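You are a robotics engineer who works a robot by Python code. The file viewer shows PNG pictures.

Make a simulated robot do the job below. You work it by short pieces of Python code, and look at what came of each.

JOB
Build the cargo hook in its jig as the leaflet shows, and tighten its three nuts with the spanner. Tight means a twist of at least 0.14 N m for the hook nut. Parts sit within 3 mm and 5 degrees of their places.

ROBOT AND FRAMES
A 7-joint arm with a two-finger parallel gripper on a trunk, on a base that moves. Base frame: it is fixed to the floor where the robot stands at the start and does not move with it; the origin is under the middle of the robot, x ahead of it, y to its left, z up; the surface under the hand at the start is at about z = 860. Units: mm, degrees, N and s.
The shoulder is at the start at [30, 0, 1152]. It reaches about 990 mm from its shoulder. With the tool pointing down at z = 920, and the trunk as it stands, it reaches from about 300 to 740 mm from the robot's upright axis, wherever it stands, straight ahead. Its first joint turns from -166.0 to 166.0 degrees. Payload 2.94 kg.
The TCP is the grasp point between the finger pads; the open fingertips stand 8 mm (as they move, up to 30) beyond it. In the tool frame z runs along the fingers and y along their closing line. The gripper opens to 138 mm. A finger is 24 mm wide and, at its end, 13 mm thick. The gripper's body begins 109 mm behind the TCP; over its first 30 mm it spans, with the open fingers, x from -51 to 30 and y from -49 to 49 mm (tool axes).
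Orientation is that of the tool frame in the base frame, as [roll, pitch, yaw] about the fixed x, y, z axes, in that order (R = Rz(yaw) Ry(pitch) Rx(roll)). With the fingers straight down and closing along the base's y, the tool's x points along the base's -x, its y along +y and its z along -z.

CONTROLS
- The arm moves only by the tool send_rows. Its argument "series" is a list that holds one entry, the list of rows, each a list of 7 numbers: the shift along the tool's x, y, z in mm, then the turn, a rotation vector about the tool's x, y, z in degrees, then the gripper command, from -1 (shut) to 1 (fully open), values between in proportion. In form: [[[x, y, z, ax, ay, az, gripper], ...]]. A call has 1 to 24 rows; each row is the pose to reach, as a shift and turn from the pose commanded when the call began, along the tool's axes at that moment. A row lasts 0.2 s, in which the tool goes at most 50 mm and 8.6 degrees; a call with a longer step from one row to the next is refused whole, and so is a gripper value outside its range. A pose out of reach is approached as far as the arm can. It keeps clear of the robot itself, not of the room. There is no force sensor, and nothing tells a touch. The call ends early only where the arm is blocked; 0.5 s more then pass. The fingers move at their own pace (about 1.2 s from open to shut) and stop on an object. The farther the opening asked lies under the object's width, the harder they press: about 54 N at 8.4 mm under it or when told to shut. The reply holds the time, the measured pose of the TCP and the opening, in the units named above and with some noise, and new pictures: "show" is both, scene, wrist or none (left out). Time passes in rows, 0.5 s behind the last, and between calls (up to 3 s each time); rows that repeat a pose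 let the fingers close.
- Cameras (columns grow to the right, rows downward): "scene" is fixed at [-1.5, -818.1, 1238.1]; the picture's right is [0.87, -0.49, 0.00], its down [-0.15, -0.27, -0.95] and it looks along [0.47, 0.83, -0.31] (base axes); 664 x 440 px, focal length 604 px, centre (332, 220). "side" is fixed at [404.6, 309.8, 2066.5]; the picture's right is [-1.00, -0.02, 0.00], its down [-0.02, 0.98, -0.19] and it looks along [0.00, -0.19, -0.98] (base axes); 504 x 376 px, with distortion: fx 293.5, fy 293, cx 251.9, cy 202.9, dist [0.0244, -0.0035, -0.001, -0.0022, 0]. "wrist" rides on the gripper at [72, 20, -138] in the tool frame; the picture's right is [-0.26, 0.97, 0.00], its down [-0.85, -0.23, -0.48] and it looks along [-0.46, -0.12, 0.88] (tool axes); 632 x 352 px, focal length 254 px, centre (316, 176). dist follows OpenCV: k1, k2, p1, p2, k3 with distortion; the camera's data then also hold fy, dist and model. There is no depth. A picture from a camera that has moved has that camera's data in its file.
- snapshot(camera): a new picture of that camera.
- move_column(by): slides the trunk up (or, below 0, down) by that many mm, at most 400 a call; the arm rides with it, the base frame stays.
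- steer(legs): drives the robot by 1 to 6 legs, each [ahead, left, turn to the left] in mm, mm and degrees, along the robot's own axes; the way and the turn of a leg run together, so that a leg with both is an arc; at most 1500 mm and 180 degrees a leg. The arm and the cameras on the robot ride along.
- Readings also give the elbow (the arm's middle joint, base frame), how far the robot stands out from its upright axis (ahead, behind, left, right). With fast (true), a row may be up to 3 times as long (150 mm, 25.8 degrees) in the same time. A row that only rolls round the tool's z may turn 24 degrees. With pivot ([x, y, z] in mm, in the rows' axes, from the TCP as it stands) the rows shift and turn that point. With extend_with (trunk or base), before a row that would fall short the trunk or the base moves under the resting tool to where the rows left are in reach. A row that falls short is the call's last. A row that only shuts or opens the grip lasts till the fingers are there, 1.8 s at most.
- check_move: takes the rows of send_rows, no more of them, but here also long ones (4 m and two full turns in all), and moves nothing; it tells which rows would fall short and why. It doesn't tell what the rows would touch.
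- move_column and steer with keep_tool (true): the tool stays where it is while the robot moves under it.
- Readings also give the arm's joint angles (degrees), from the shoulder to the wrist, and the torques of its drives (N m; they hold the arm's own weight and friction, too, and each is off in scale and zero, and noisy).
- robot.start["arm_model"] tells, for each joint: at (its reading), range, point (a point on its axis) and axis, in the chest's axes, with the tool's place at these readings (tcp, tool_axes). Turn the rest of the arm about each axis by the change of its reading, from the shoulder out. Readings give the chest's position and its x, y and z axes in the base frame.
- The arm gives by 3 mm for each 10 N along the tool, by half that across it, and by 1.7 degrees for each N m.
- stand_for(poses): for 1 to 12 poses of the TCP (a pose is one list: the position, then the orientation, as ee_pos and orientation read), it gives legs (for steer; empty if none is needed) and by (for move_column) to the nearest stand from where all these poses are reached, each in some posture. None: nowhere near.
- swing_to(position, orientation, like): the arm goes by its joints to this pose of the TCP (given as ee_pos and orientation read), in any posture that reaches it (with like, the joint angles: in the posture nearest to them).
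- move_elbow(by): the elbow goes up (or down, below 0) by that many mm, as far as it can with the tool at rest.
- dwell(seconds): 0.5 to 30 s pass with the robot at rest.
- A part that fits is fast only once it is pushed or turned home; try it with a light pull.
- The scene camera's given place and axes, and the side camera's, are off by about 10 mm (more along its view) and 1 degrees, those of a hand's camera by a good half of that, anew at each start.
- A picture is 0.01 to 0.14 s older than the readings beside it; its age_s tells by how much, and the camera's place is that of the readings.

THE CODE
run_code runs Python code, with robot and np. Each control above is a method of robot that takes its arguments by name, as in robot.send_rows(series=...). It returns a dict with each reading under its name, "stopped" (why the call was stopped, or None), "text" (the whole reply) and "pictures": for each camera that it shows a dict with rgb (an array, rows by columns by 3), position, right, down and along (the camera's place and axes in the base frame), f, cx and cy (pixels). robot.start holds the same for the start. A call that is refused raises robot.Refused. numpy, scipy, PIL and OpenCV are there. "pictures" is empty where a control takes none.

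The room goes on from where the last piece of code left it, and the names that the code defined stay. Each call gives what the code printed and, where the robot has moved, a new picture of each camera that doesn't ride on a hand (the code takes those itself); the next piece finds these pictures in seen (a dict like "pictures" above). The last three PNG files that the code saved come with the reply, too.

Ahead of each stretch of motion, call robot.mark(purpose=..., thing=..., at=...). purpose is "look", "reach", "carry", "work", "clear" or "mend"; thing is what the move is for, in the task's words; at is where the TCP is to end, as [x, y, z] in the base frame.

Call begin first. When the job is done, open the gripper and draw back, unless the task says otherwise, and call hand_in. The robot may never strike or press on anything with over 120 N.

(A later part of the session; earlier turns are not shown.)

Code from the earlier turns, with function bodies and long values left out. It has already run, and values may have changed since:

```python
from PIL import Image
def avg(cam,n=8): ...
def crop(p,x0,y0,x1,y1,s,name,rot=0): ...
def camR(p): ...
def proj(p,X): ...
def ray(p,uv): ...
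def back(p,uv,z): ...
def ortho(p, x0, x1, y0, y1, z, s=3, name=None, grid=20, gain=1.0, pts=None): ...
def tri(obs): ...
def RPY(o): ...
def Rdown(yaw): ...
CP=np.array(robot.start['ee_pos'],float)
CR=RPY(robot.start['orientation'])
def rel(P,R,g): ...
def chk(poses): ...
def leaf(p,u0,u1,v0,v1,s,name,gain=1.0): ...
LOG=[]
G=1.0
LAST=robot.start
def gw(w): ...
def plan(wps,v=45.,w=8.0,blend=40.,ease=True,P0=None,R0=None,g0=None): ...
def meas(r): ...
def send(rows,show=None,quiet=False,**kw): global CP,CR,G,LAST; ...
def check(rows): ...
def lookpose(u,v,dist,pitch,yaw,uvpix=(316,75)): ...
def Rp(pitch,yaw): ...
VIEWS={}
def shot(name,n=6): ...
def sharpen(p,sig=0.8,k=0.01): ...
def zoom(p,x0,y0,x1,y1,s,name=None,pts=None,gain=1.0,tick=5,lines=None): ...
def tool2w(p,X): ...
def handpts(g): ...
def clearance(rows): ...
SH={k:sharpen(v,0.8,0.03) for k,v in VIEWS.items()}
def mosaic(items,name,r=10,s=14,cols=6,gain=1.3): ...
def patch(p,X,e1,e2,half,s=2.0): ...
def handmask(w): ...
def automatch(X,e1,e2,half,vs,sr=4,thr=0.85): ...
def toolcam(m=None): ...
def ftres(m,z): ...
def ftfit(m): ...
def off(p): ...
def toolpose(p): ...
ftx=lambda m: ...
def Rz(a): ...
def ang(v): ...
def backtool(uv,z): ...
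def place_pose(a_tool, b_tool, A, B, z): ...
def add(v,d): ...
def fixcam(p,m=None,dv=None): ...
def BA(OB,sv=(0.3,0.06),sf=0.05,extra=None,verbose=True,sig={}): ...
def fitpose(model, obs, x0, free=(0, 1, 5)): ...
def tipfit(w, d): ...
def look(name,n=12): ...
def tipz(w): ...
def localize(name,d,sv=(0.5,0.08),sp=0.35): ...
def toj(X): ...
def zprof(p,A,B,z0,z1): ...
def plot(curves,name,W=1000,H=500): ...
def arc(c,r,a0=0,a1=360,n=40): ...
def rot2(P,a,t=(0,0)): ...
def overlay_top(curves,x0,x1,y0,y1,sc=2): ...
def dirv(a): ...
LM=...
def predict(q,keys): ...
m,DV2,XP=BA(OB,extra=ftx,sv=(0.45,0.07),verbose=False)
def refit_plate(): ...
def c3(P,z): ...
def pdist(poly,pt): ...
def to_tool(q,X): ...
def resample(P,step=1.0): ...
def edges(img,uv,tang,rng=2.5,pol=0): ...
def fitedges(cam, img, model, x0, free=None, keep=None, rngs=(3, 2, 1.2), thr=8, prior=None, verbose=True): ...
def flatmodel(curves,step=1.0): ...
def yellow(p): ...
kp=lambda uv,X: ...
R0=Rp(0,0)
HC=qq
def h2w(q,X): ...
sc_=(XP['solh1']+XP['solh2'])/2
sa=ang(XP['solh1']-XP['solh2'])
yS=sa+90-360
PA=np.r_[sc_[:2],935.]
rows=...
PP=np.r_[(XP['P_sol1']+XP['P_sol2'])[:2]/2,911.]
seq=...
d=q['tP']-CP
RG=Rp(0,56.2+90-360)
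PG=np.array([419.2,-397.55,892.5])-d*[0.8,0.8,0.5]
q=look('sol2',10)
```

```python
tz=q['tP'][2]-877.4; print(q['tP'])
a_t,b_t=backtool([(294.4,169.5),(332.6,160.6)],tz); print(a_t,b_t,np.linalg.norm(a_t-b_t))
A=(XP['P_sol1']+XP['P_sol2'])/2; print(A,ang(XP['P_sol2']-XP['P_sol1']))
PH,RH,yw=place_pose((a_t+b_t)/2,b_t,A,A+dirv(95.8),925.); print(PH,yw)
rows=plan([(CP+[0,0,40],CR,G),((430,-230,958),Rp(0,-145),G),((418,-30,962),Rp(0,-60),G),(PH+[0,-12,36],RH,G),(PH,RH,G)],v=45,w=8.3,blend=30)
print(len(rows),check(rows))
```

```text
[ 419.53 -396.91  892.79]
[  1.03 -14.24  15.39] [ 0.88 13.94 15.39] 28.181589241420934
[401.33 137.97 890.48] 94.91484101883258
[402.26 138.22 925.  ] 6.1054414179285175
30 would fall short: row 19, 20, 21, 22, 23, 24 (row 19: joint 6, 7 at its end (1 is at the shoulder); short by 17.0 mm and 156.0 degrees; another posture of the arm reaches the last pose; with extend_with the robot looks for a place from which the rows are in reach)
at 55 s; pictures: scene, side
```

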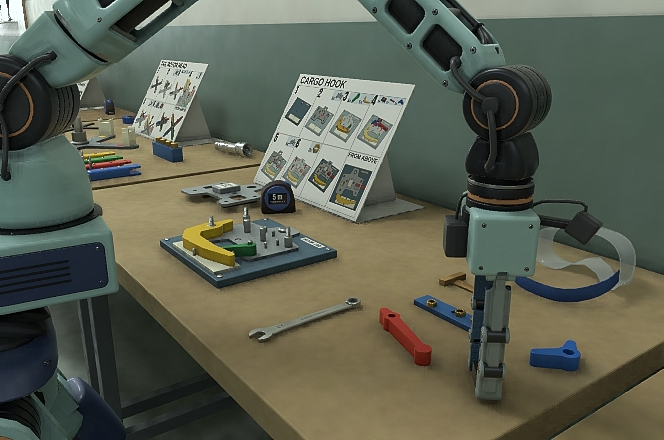

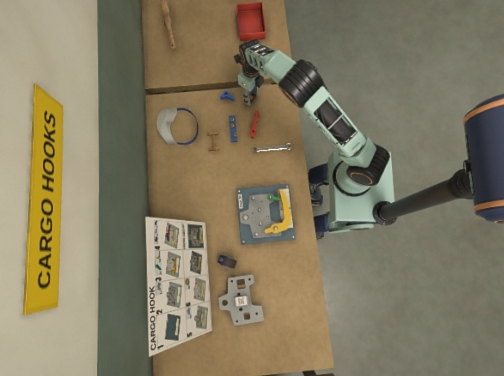

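```python
def relrows(rows):
    out=[]; prev=np.zeros(3)
    for P,R,g in rows:
        a=rel(P,R,g); v=np.array(a[3:6]); n=np.linalg.norm(v)
        ax=v/n if n>1e-3 else (prev/np.linalg.norm(prev) if np.linalg.norm(prev)>1 else np.zeros(3))
        c=[v+360*k*ax for k in(-2,-1,0,1,2)]; v=min(c,key=lambda u:np.linalg.norm(u-prev)); prev=v
        out.append([*a[:3],*map(float,v),a[6]])
    return out
def send(rows,show=None,quiet=False,**kw):
    global CP,CR,G,LAST
    for i in range(0,len(rows),24):
        part=rows[i:i+24]
        a=dict(series=[relrows(part)],**kw)
        if show and i+24>=len(rows): a['show']=show
        r=robot.send_rows(**a); LAST=r
        CP,CR,G=np.array(part[-1][0],float),part[-1][1],part[-1][2]
        P,R=meas(r)
        LOG.append(dict(CP=CP.copy(),CR=CR,G=G,r={k:v for k,v in r.items() if k!='pictures'}))
        if r['stopped']:
            print('STOPPED',r['text']); CP,CR=P,R; raise RuntimeError('stopped')
    if not quiet:
        print('t',r['clock'],'cmd',CP,'err',P-CP,'rot err',(R*CR.inv()).as_rotvec(degrees=True),'w',r['grip_width'],'\n  q',r['joint angles'],'tq',r['joint torques'],'chest',r['chest position'])
    return r
def check(rows):
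    rr=relrows(rows); idx=np.unique(np.linspace(0,len(rows)-1,min(24,len(rows))).round().astype(int))
    return robot.check_move(series=[[rr[i] for i in idx]])['text']
rows=plan([(CP+[0,0,35],Rz(12)*CR,G),((430,-230,958),Rp(0,-145),G),((418,-30,962),Rp(0,-65),G),(PH+[0,-8,36],Rp(0,-4),G),(PH,RH,G)],v=45,w=8.5,blend=30)
c=check(rows); print(len(rows),c)
assert c.startswith('every')
robot.mark(purpose='carry',thing='solenoid',at=[PH[0],PH[1],910])
r=send(rows)
q=look('sol3')
zoom(q,100,0,560,320,4,'a.png',pts=proj(q,[XP[k] for k in LM+['P_sol1','P_sol2']]),tick=20,gain=1.2)
```

```text
27 every row is in reach
t 61.1 cmd [402.26 138.22 925.  ] err [ 0.34 -0.02  1.6 ] rot err [ 0.19  0.12 -0.01] w 43.6 
  q [-1.6, 24.7, 21.4, 122.7, -15.2, 35.2, 27.7] tq [-0.04, -14.26, 1.1, -5.0, 0.16, -0.07, -0.02] chest [0.2, 0.9, 1151.7]
at 61 s; pictures: scene, side, a.png
```

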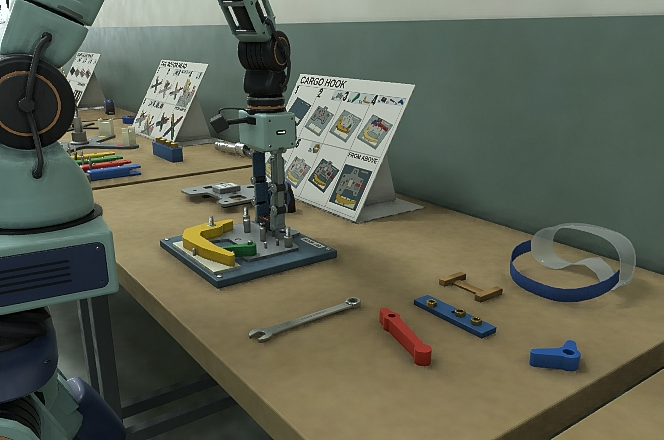

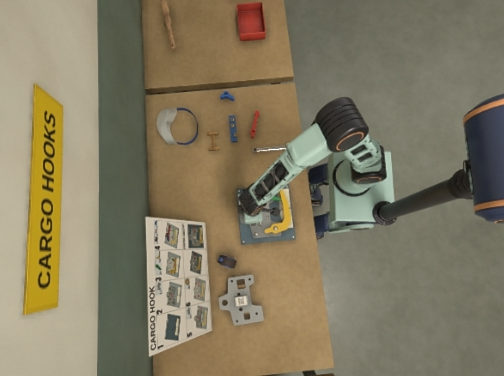

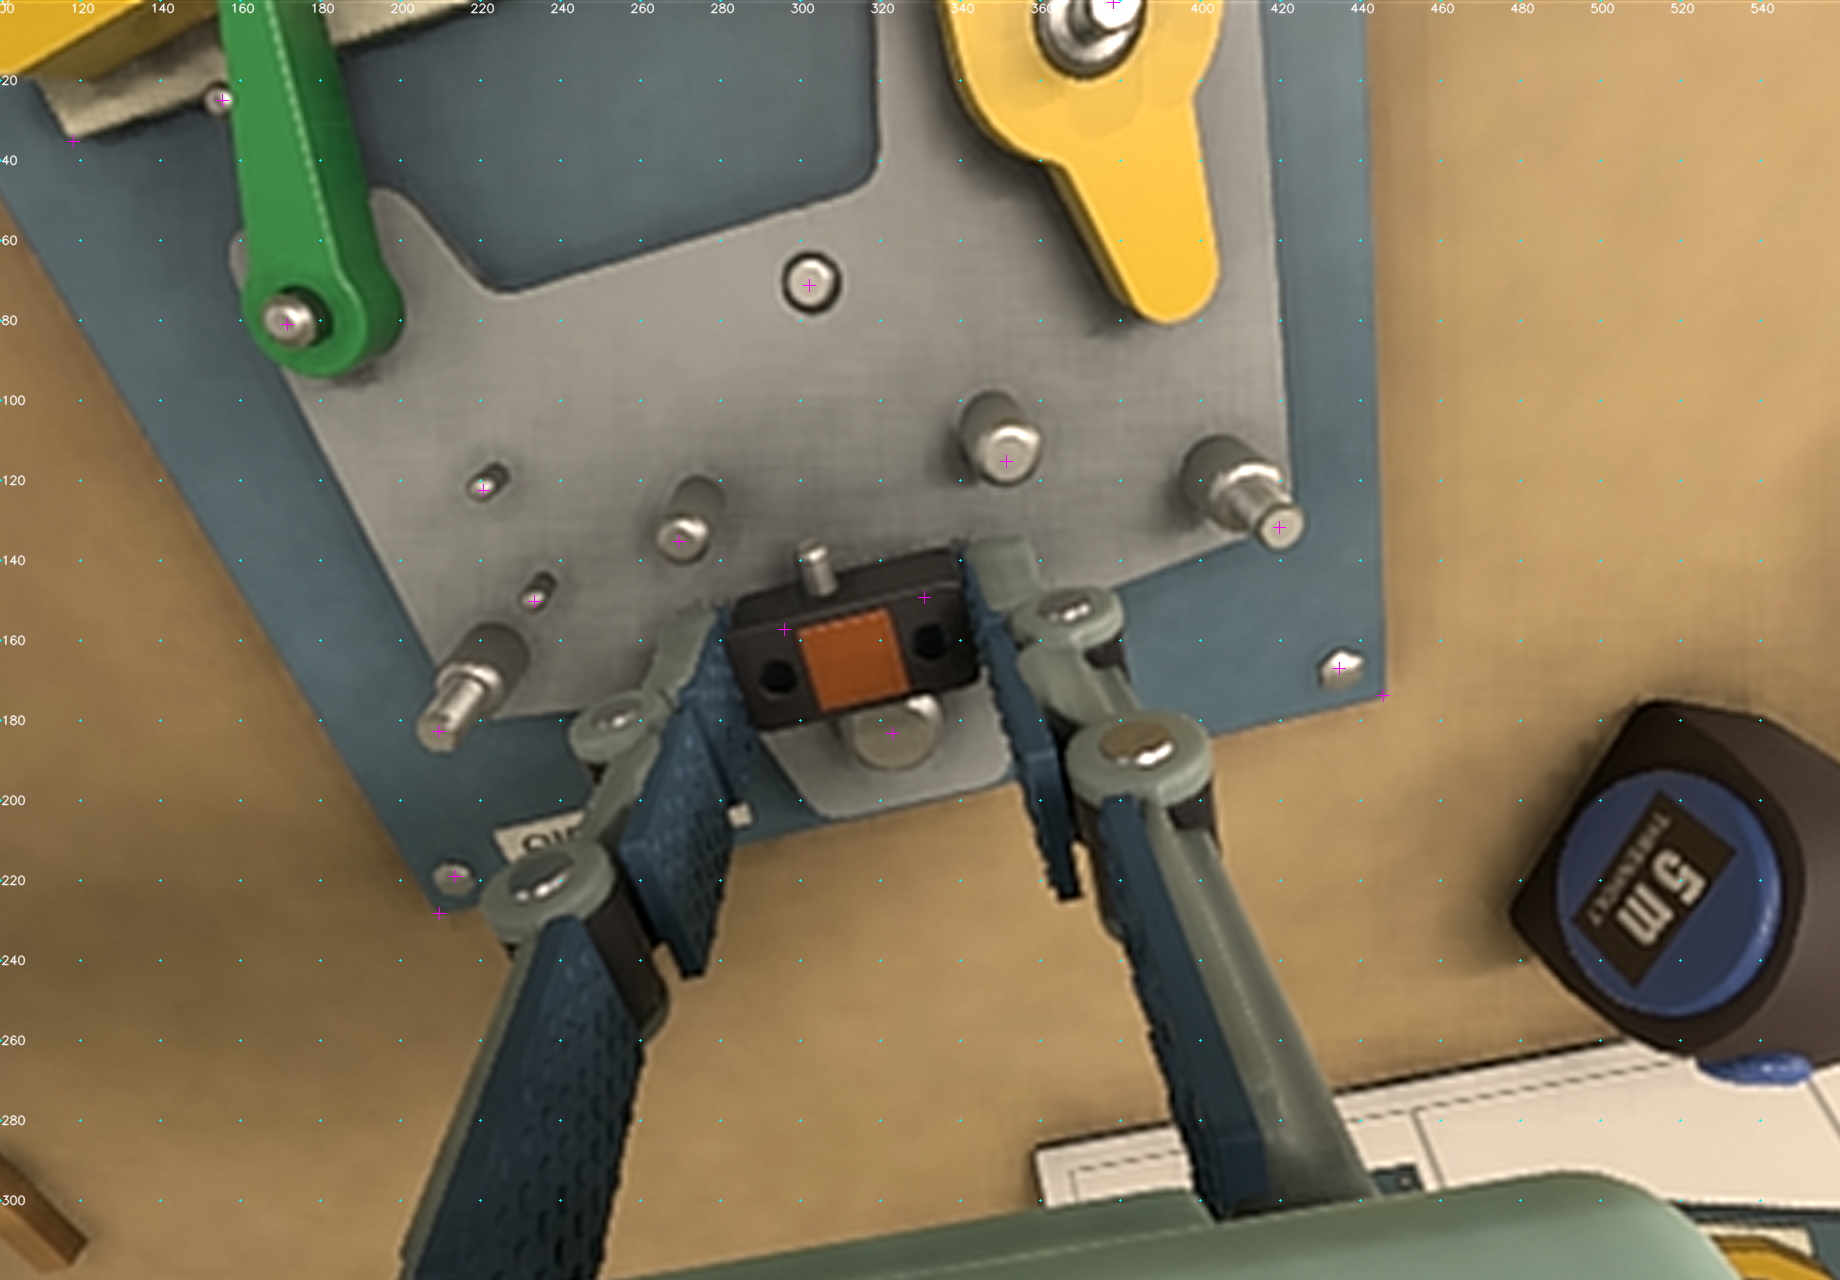

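```python
d3={'P_studL':(419.8,131.4),'P_studR':(209.3,183.0),'P_bluepost':(351.6,115.3),'P_redpost':(270.3,135.0),'P_greenpost':(171.3,80.5),'smallpin':(302.3,71.1),'P_smallhole':(302.8,70.7),'jcFL':(446.2,174.0),'jcFR':(210.0,228.4),'scFL':(435.0,166.8)}
mosaic([(SH['sol3'],uv,k) for k,uv in d3.items()],'a.png',r=11,s=14,cols=5,gain=1.2)
q=localize('sol3',d3)
e=q['tP']+q['tR']@((a_t+b_t)/2)-A; print(e,ang(q['tR']@(b_t-a_t)))
PH=CP-[e[0],e[1],0]
robot.mark(purpose='carry',thing='solenoid',at=[PH[0],PH[1],910])
r=send([(np.r_[PH[:2],z],RH,G) for z in (923.5,921.5,919,916,913,911,909.7)])
q=look('sol4',8)
zoom(q,200,60,480,240,6,'b.png',pts=proj(q,[XP[k] for k in LM+['P_sol1','P_sol2']]),tick=20,gain=1.5)
```

```text
dv [ 0.16 -0.12 -0.3  -0.01  0.01 -0.01] res {'P_studL': [0.3, 0.2], 'P_studR': [0.1, -0.2], 'P_bluepost': [0.0, -0.3], 'P_redpost': [-0.4, 0.3], 'P_greenpost': [0.3, 0.3], 'smallpin': [0.0, -0.0], 'P_smallhole': [-0.1, -0.1], 'jcFL': [-0.2, -0.2], 'jcFR': [-0.3, -0.1], 'scFL': [-0.0, 0.1]} 
 tool-cmd [ 0.54 -0.27  0.67] [ 0.1   0.06 -0.04]
[ 0.52 -0.24 19.8 ] 95.76330115630986
t 62.7 cmd [401.74 138.46 909.7 ] err [ 0.56 -1.36  4.2 ] rot err [ 0.01 -0.1  -0.01] w 43.6 
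  q [-1.5, 26.7, 21.8, 123.1, -17.9, 33.1, 30.2] tq [-0.03, -9.86, -0.58, -2.55, -0.09, 0.4, 0.08] chest [-0.6, -0.0, 1153.1]
at 63 s; pictures: scene, side, a.png, b.png
```

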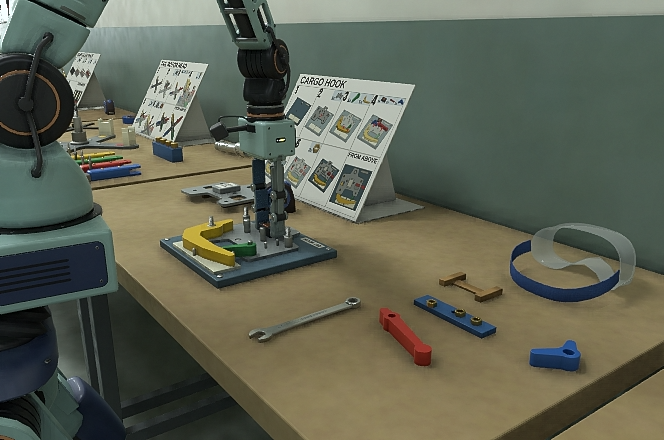

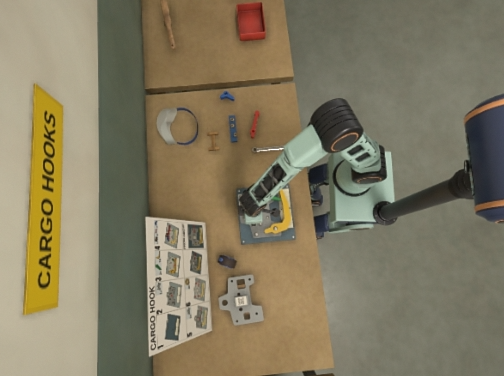

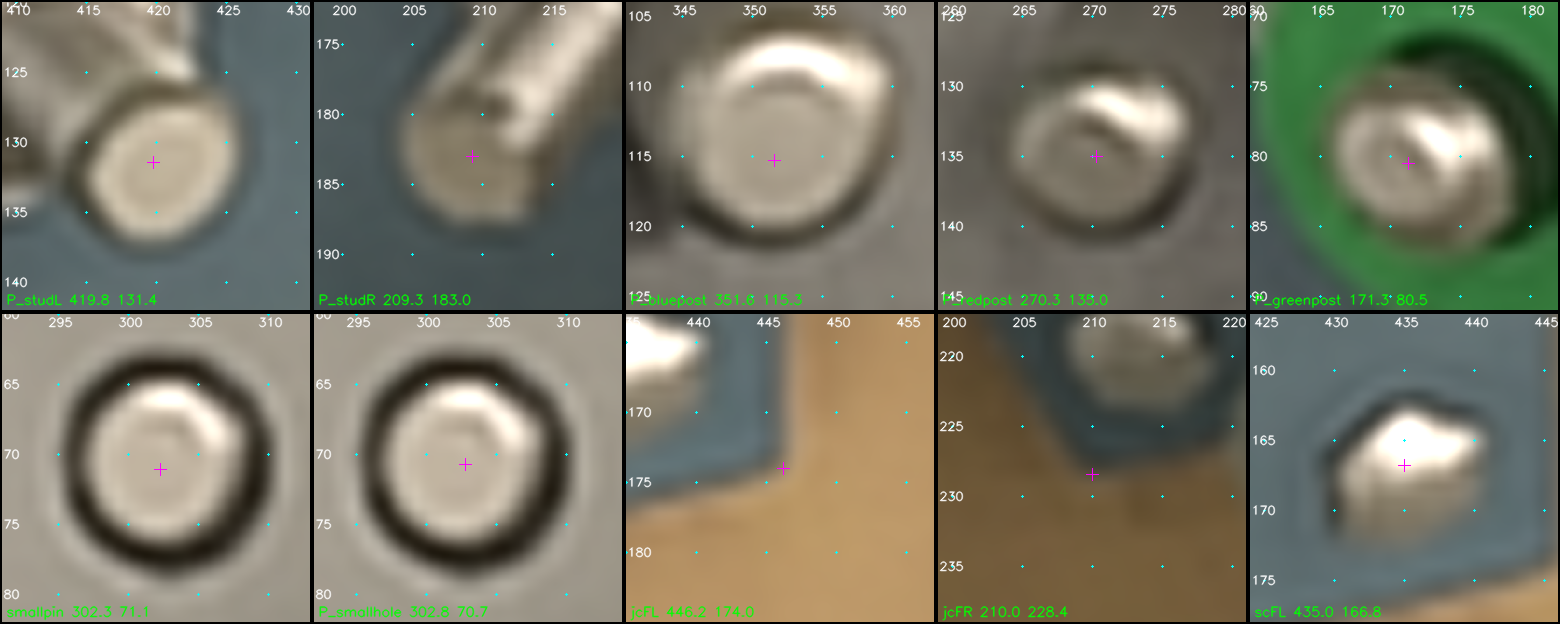

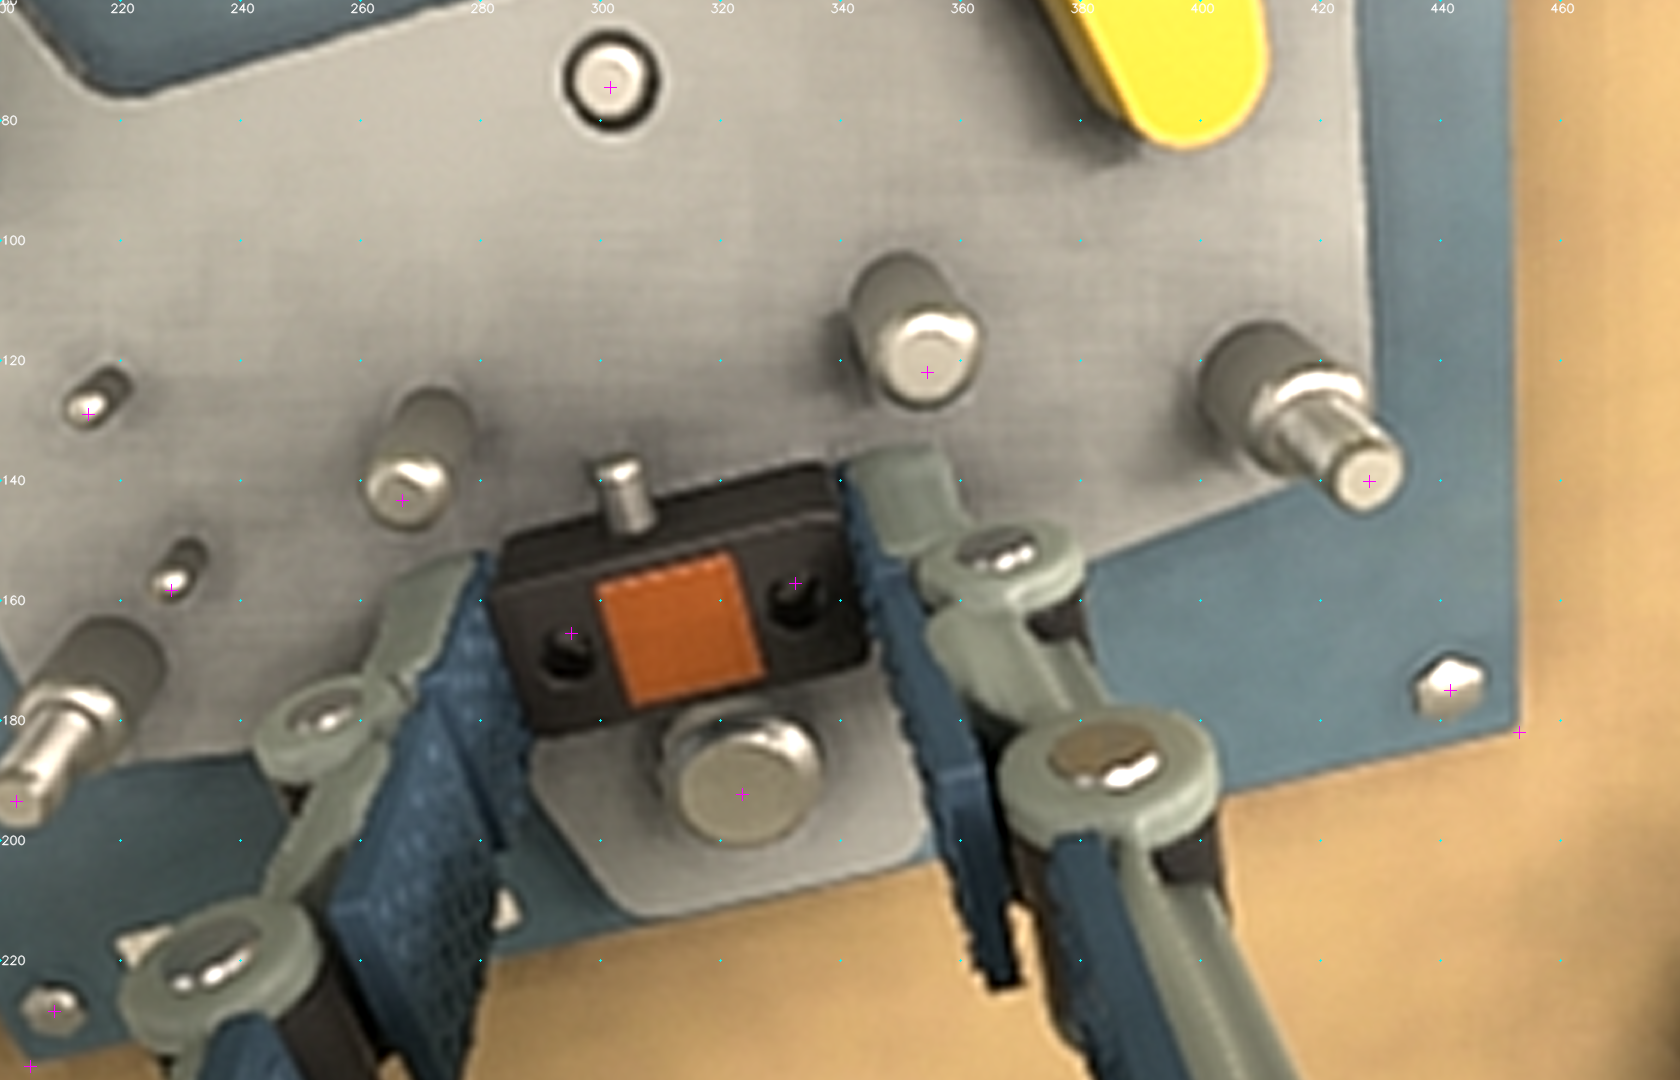

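```python
rh=XP['redhole']; RG=Rp(0,-98.7)
PA=np.r_[rh[:2],935.]+27*dirv(-98.7)
robot.mark(purpose='clear',thing='solenoid',at=(CP+[0,0,50]).tolist())
r=send([(CP,CR,gw(52))])
rows=plan([(CP+[0,0,50],CR,gw(52)),((405,-40,965),Rp(0,-40),gw(40)),(PA+[0,30,22],Rp(0,-93),gw(30)),(PA,RG,gw(30))],blend=30,w=8.5)
c=check(rows); print(len(rows),c); assert c.startswith('every')
robot.mark(purpose='reach',thing='red lever',at=[PA[0],PA[1],899])
r=send(rows)
q=look('red1')
zoom(q,100,0,560,320,4,'a.png',pts=proj(q,[XP[k] for k in ['ring','bluehole','redhole','nut1','nut2','nut3']]),tick=20,gain=1.2)
ortho(q,375,435,-345,-205,877.7,11,'b.png',grid=5,gain=1.2)
zoom(avg('scene',3),150,190,345,295,8,'c.png',tick=0)
```

```text
t 63.5 cmd [401.74 138.46 909.7 ] err [ 0.06 -0.56  0.3 ] rot err [-0.1  -0.01 -0.01] w 51.9 
  q [-1.8, 27.0, 21.5, 123.3, -18.2, 32.7, 30.6] tq [-0.59, -14.24, 0.97, -4.96, 0.09, 0.03, 0.04] chest [-0.2, -0.0, 1152.8]
15 every row is in reach
t 67.1 cmd [ 404.38 -263.47  935.  ] err [ 0.62 -1.53 -0.5 ] rot err [ 0.23  0.17 -0.2 ] w 30.1 
  q [30.0, 29.4, -6.6, 110.0, 5.1, 41.2, 59.3] tq [-0.64, -16.83, -0.78, -5.46, 0.06, -0.05, 0.0] chest [-0.2, -0.1, 1152.7]
at 67 s; pictures: scene, side, a.png, b.png, c.png
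```

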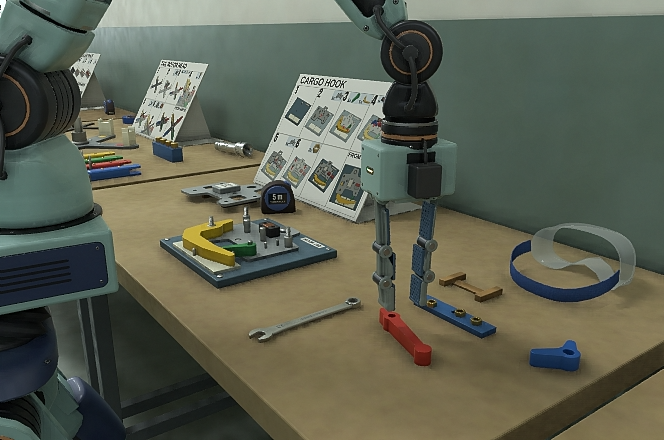

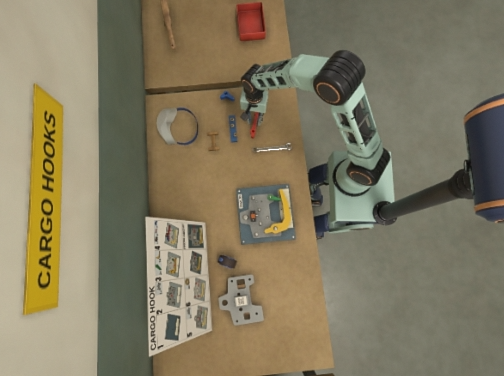

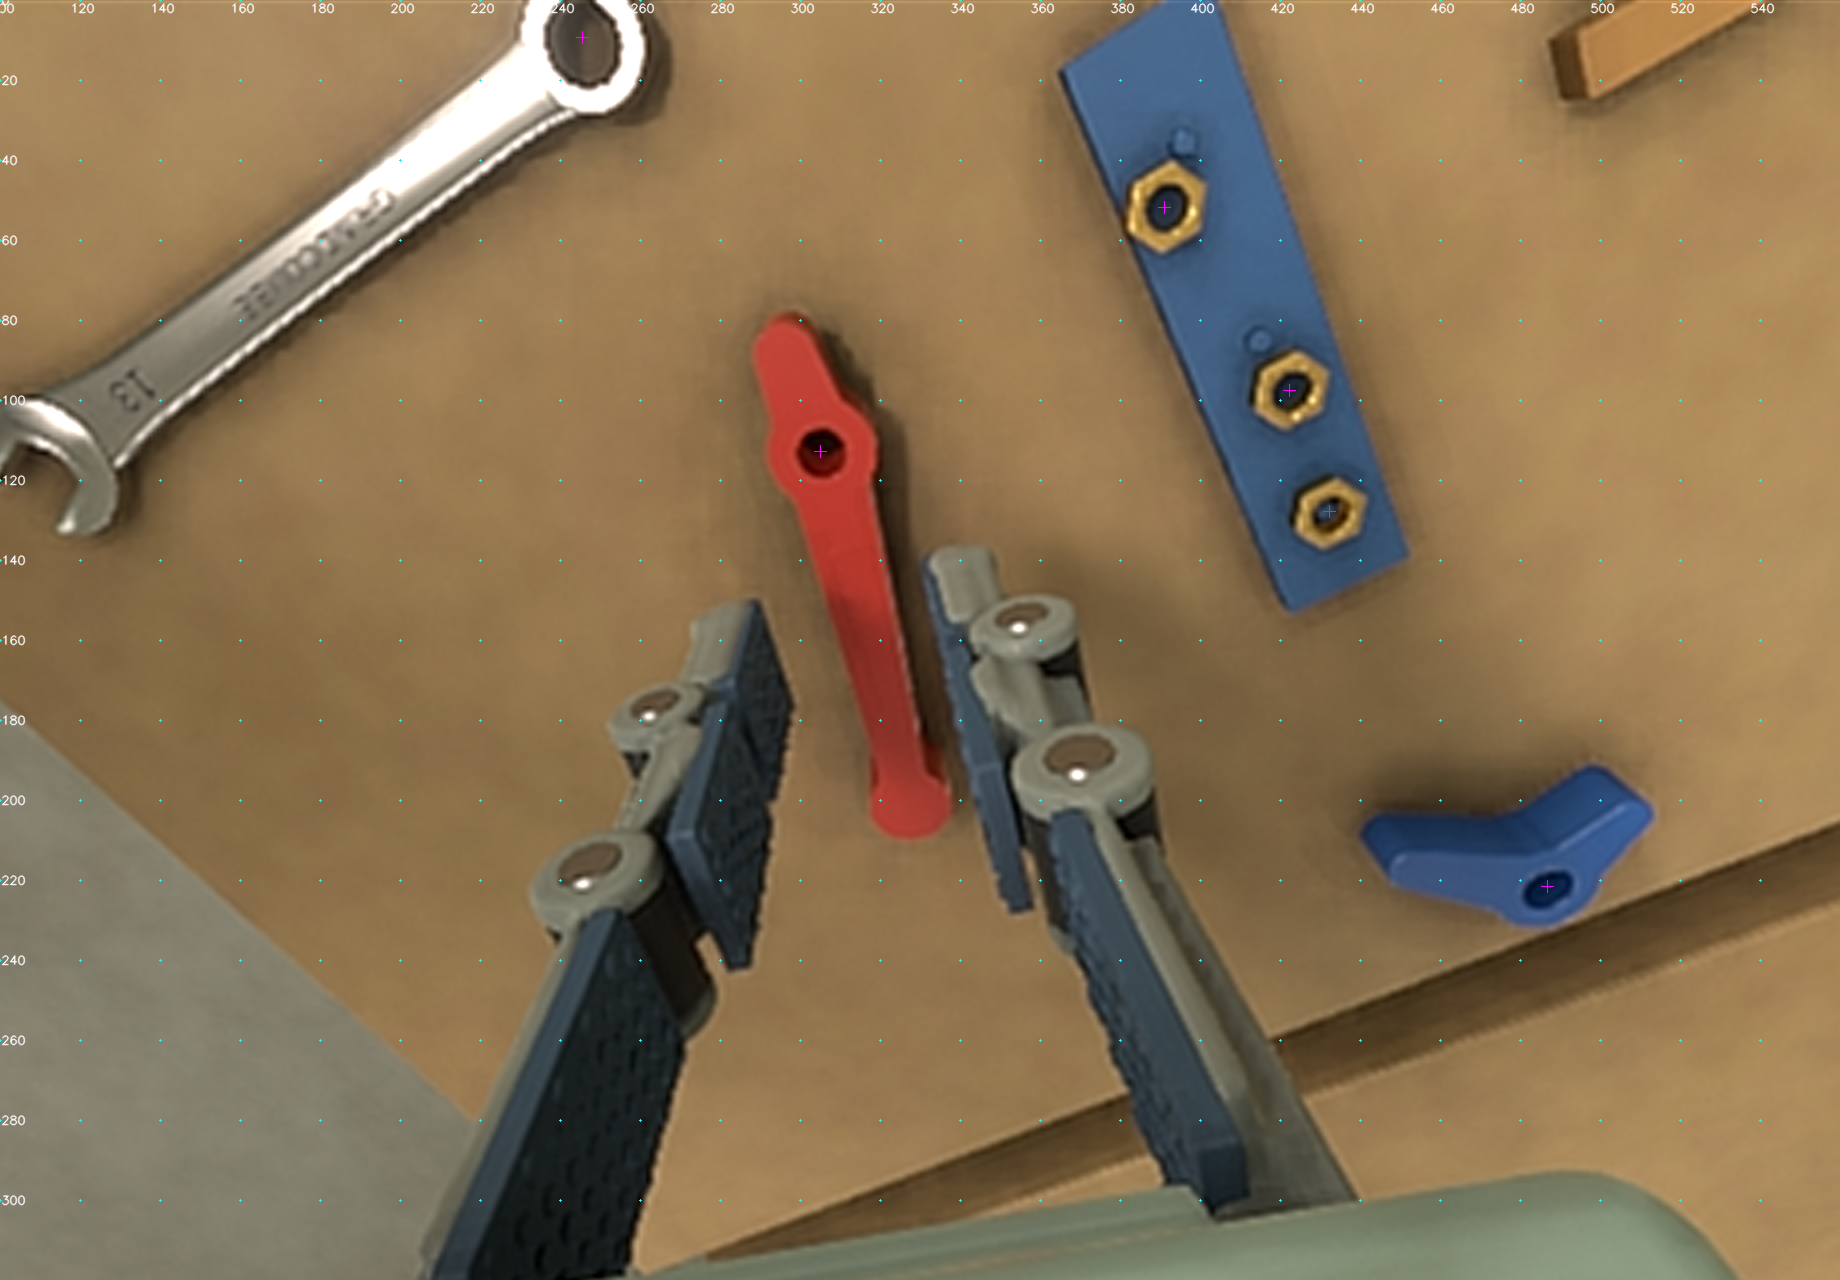

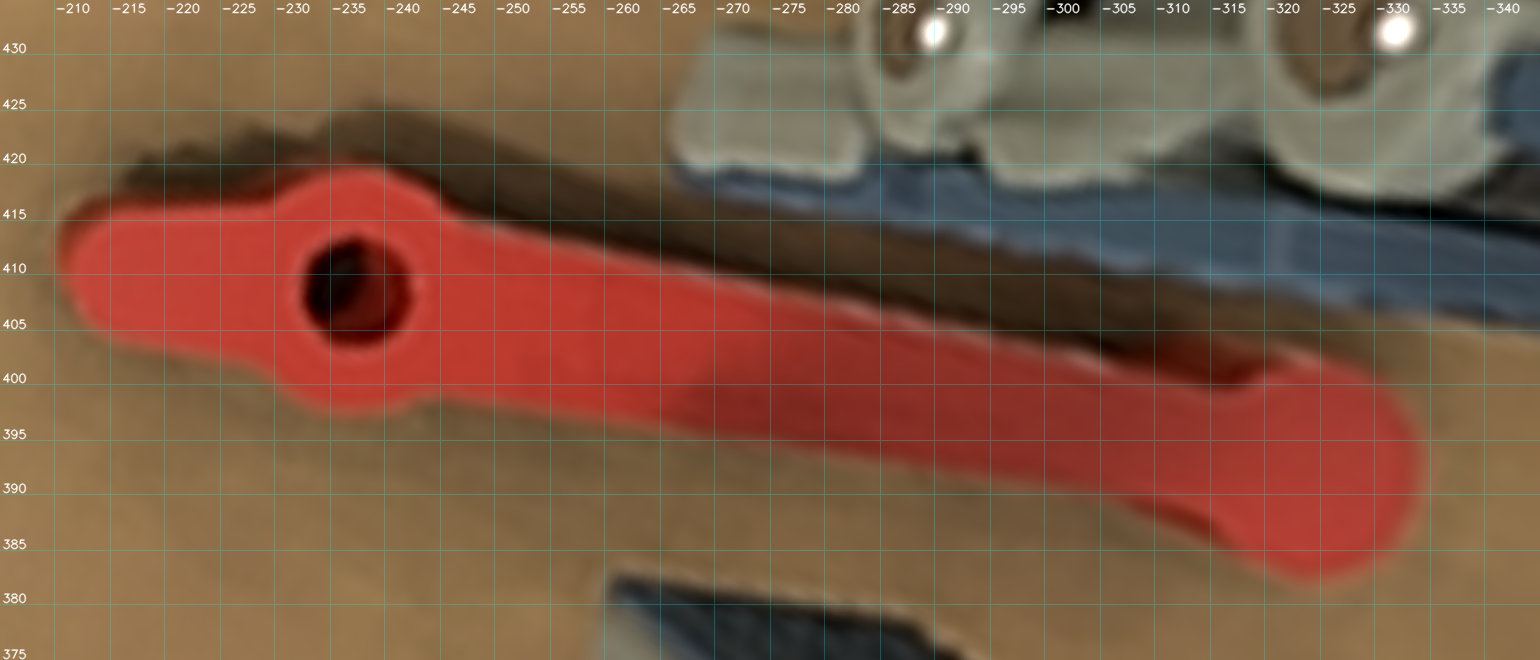

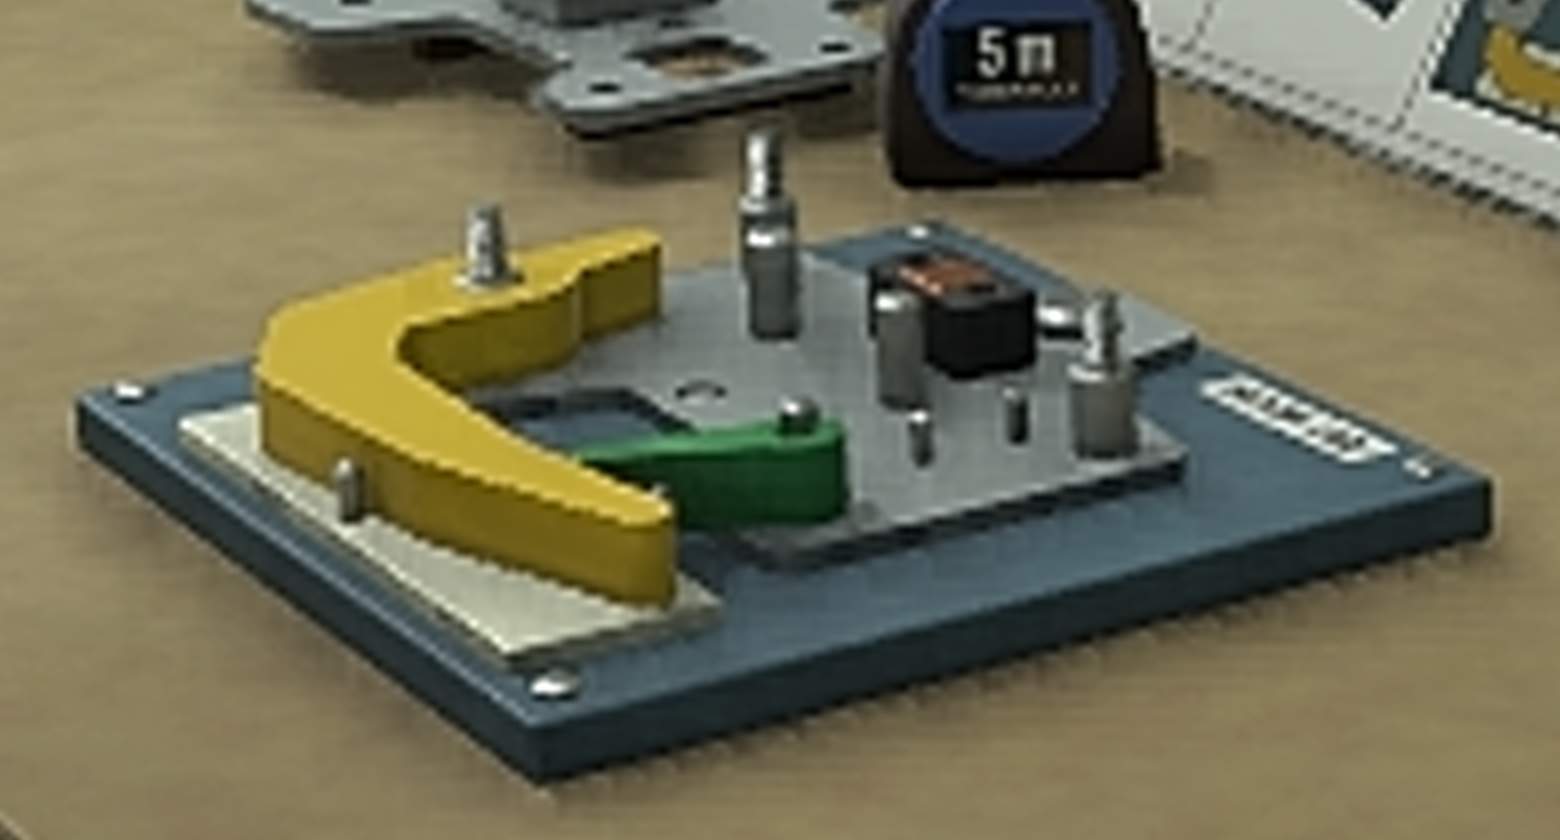

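```python
d=q['tP']-CP; print(d)
RG=Rp(0,-100.7); PG=np.array([408.5,-237.6,899.3])+28*dirv(-100.7)-d*[0.8,0.8,0.5]
robot.mark(purpose='reach',thing='red lever',at=PG.tolist())
r=send(plan([(PG,RG,gw(26))],v=18)+[(PG,RG,gw(26)),(PG,RG,-1)])
q=look('red2',10)
zoom(q,250,70,390,240,8,'a.png',tick=5,gain=1.2)
zoom(avg('scene',3),360,290,450,375,12,'b.png',tick=0)
```

```text
[-0.29 -1.53 -0.16]
t 68.8 cmd [ 403.53 -263.89  899.38] err [-1.13 -1.11  0.62] rot err [0.31 0.04 0.1 ] w 14.9 
  q [30.1, 33.3, -6.6, 111.0, 6.4, 36.2, 59.8] tq [-0.69, -16.53, -1.28, -5.59, 0.03, 0.04, 0.05] chest [-0.2, -0.0, 1152.6]
at 69 s; pictures: scene, side, a.png, b.png
```

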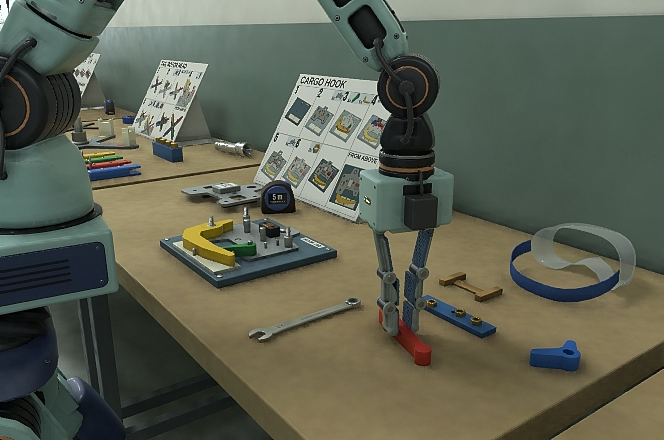

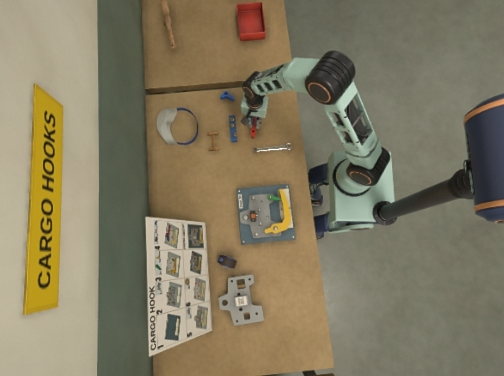

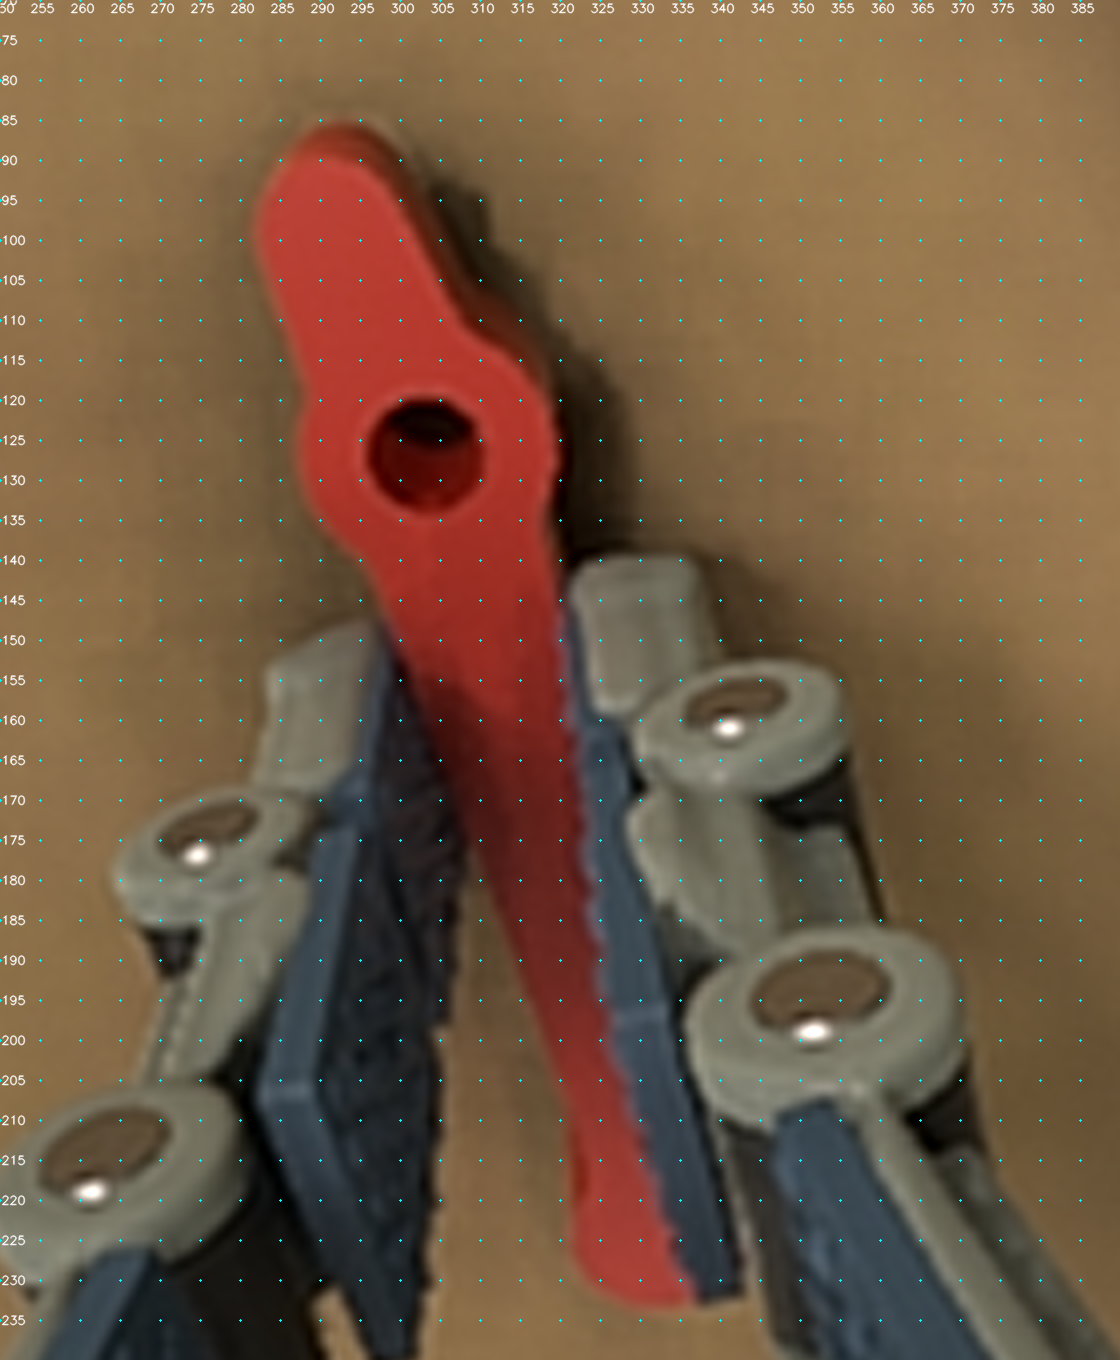

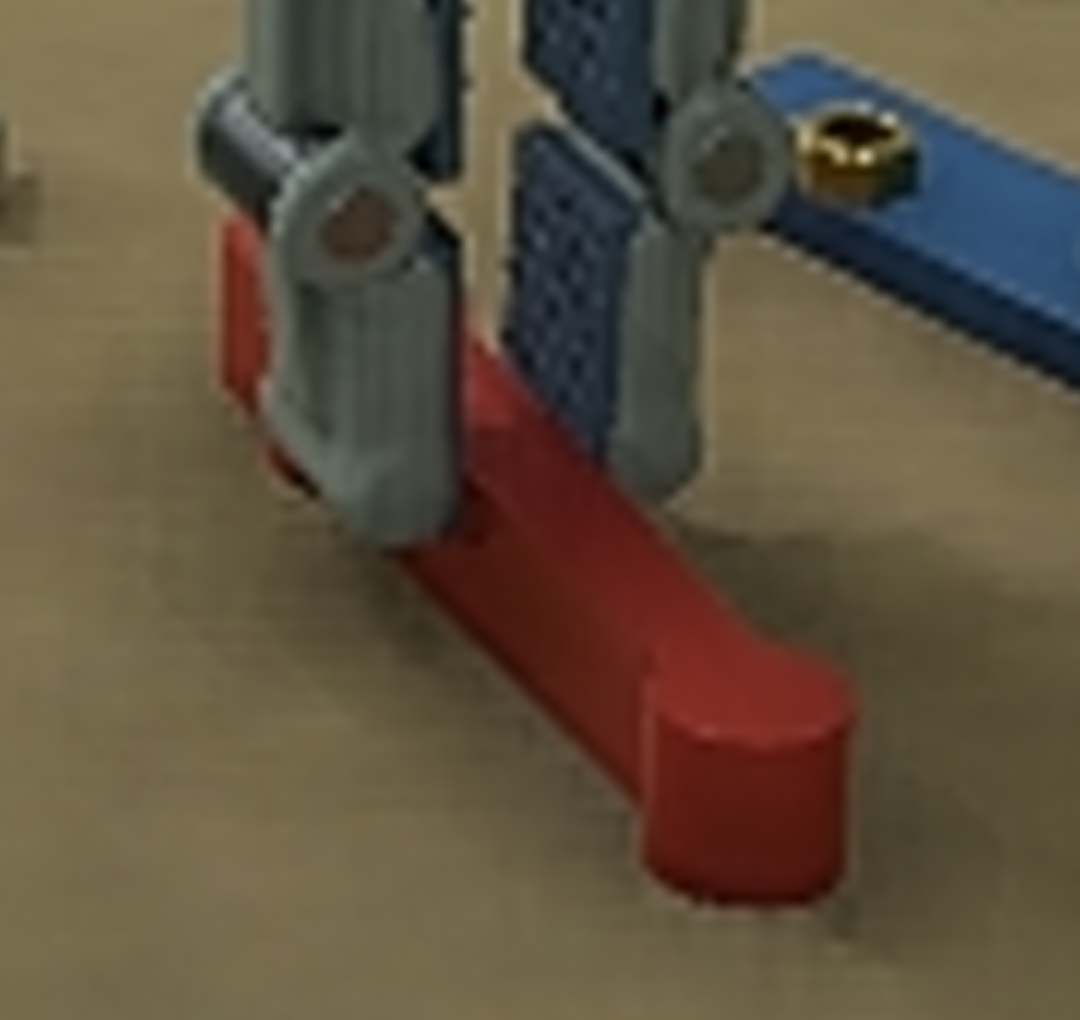

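```python
rc=np.array([408.5,-237.6])
RED=[np.vstack([arc((410,-217.3),6.2,5,185),[(401.6,-229.5)],arc(rc,11,137,213),[(398.6,-246),(388.8,-314.5)],arc((392.2,-324.2),10,112,405),[(400,-316.5),(415.3,-246)],arc(rc,11,-48,42),[(416.5,-229.5),(416.2,-216.8)]])-rc,arc((0,0),5.15)]
RED=[rot2(P,100.7) for P in RED]   # x axis along the arm
rm=flatmodel(RED)
tz=q['tP'][2]-877.8; h_t=backtool([(303.3,126.9)],tz)[0]; print(h_t)
kp=lambda uv,X: (uv[:,1]<142)|((uv[:,1]>180)&(uv[:,0]<324))|((uv[:,1]>228)&(uv[:,0]<334))
def redness(p): r=p['rgb']; return r[...,0]-r[...,1]
xr,e=fitedges(HC,VIEWS['red2']['rgb'],rm,np.r_[R0.apply(h_t),0,0,0],free=(0,1,5),keep=kp,thr=5)
robot.mark(purpose='carry',thing='red lever',at=[378,83,918])
r=send([(CP+[0,0,dz],CR,G) for dz in (5,14,22)])
q=look('red3',8)
x2,e=fitedges(HC,VIEWS['red3']['rgb'],rm,xr,free=(0,1,5),keep=kp,thr=5)
Image.fromarray(np.hstack([zoom(SH[n_],250,70,390,240,6,lines=[proj(HC,rm(xr)[0])],tick=0,gain=1.2) for n_ in('red2','red3')])).save('a.png')
zoom(avg('scene',3),360,275,450,375,10,'b.png',tick=0)
```

```text
[27.78 -0.14 22.19]
fit [-27.61  -0.2  -22.19   0.     0.     0.5 ] n 180 med 0.26
t 69.8 cmd [ 403.53 -263.89  921.38] err [-0.03  0.29 -0.28] rot err [0.31 0.04 0.1 ] w 14.9 
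  q [29.5, 30.7, -7.1, 110.8, 6.0, 39.1, 60.2] tq [-0.84, -16.91, -1.36, -5.84, -0.01, 0.1, 0.06] chest [-0.3, -0.0, 1152.6]
fit [-27.68  -0.08 -22.19   0.     0.     0.46] n 179 med 0.24
at 70 s; pictures: scene, side, a.png, b.png
```

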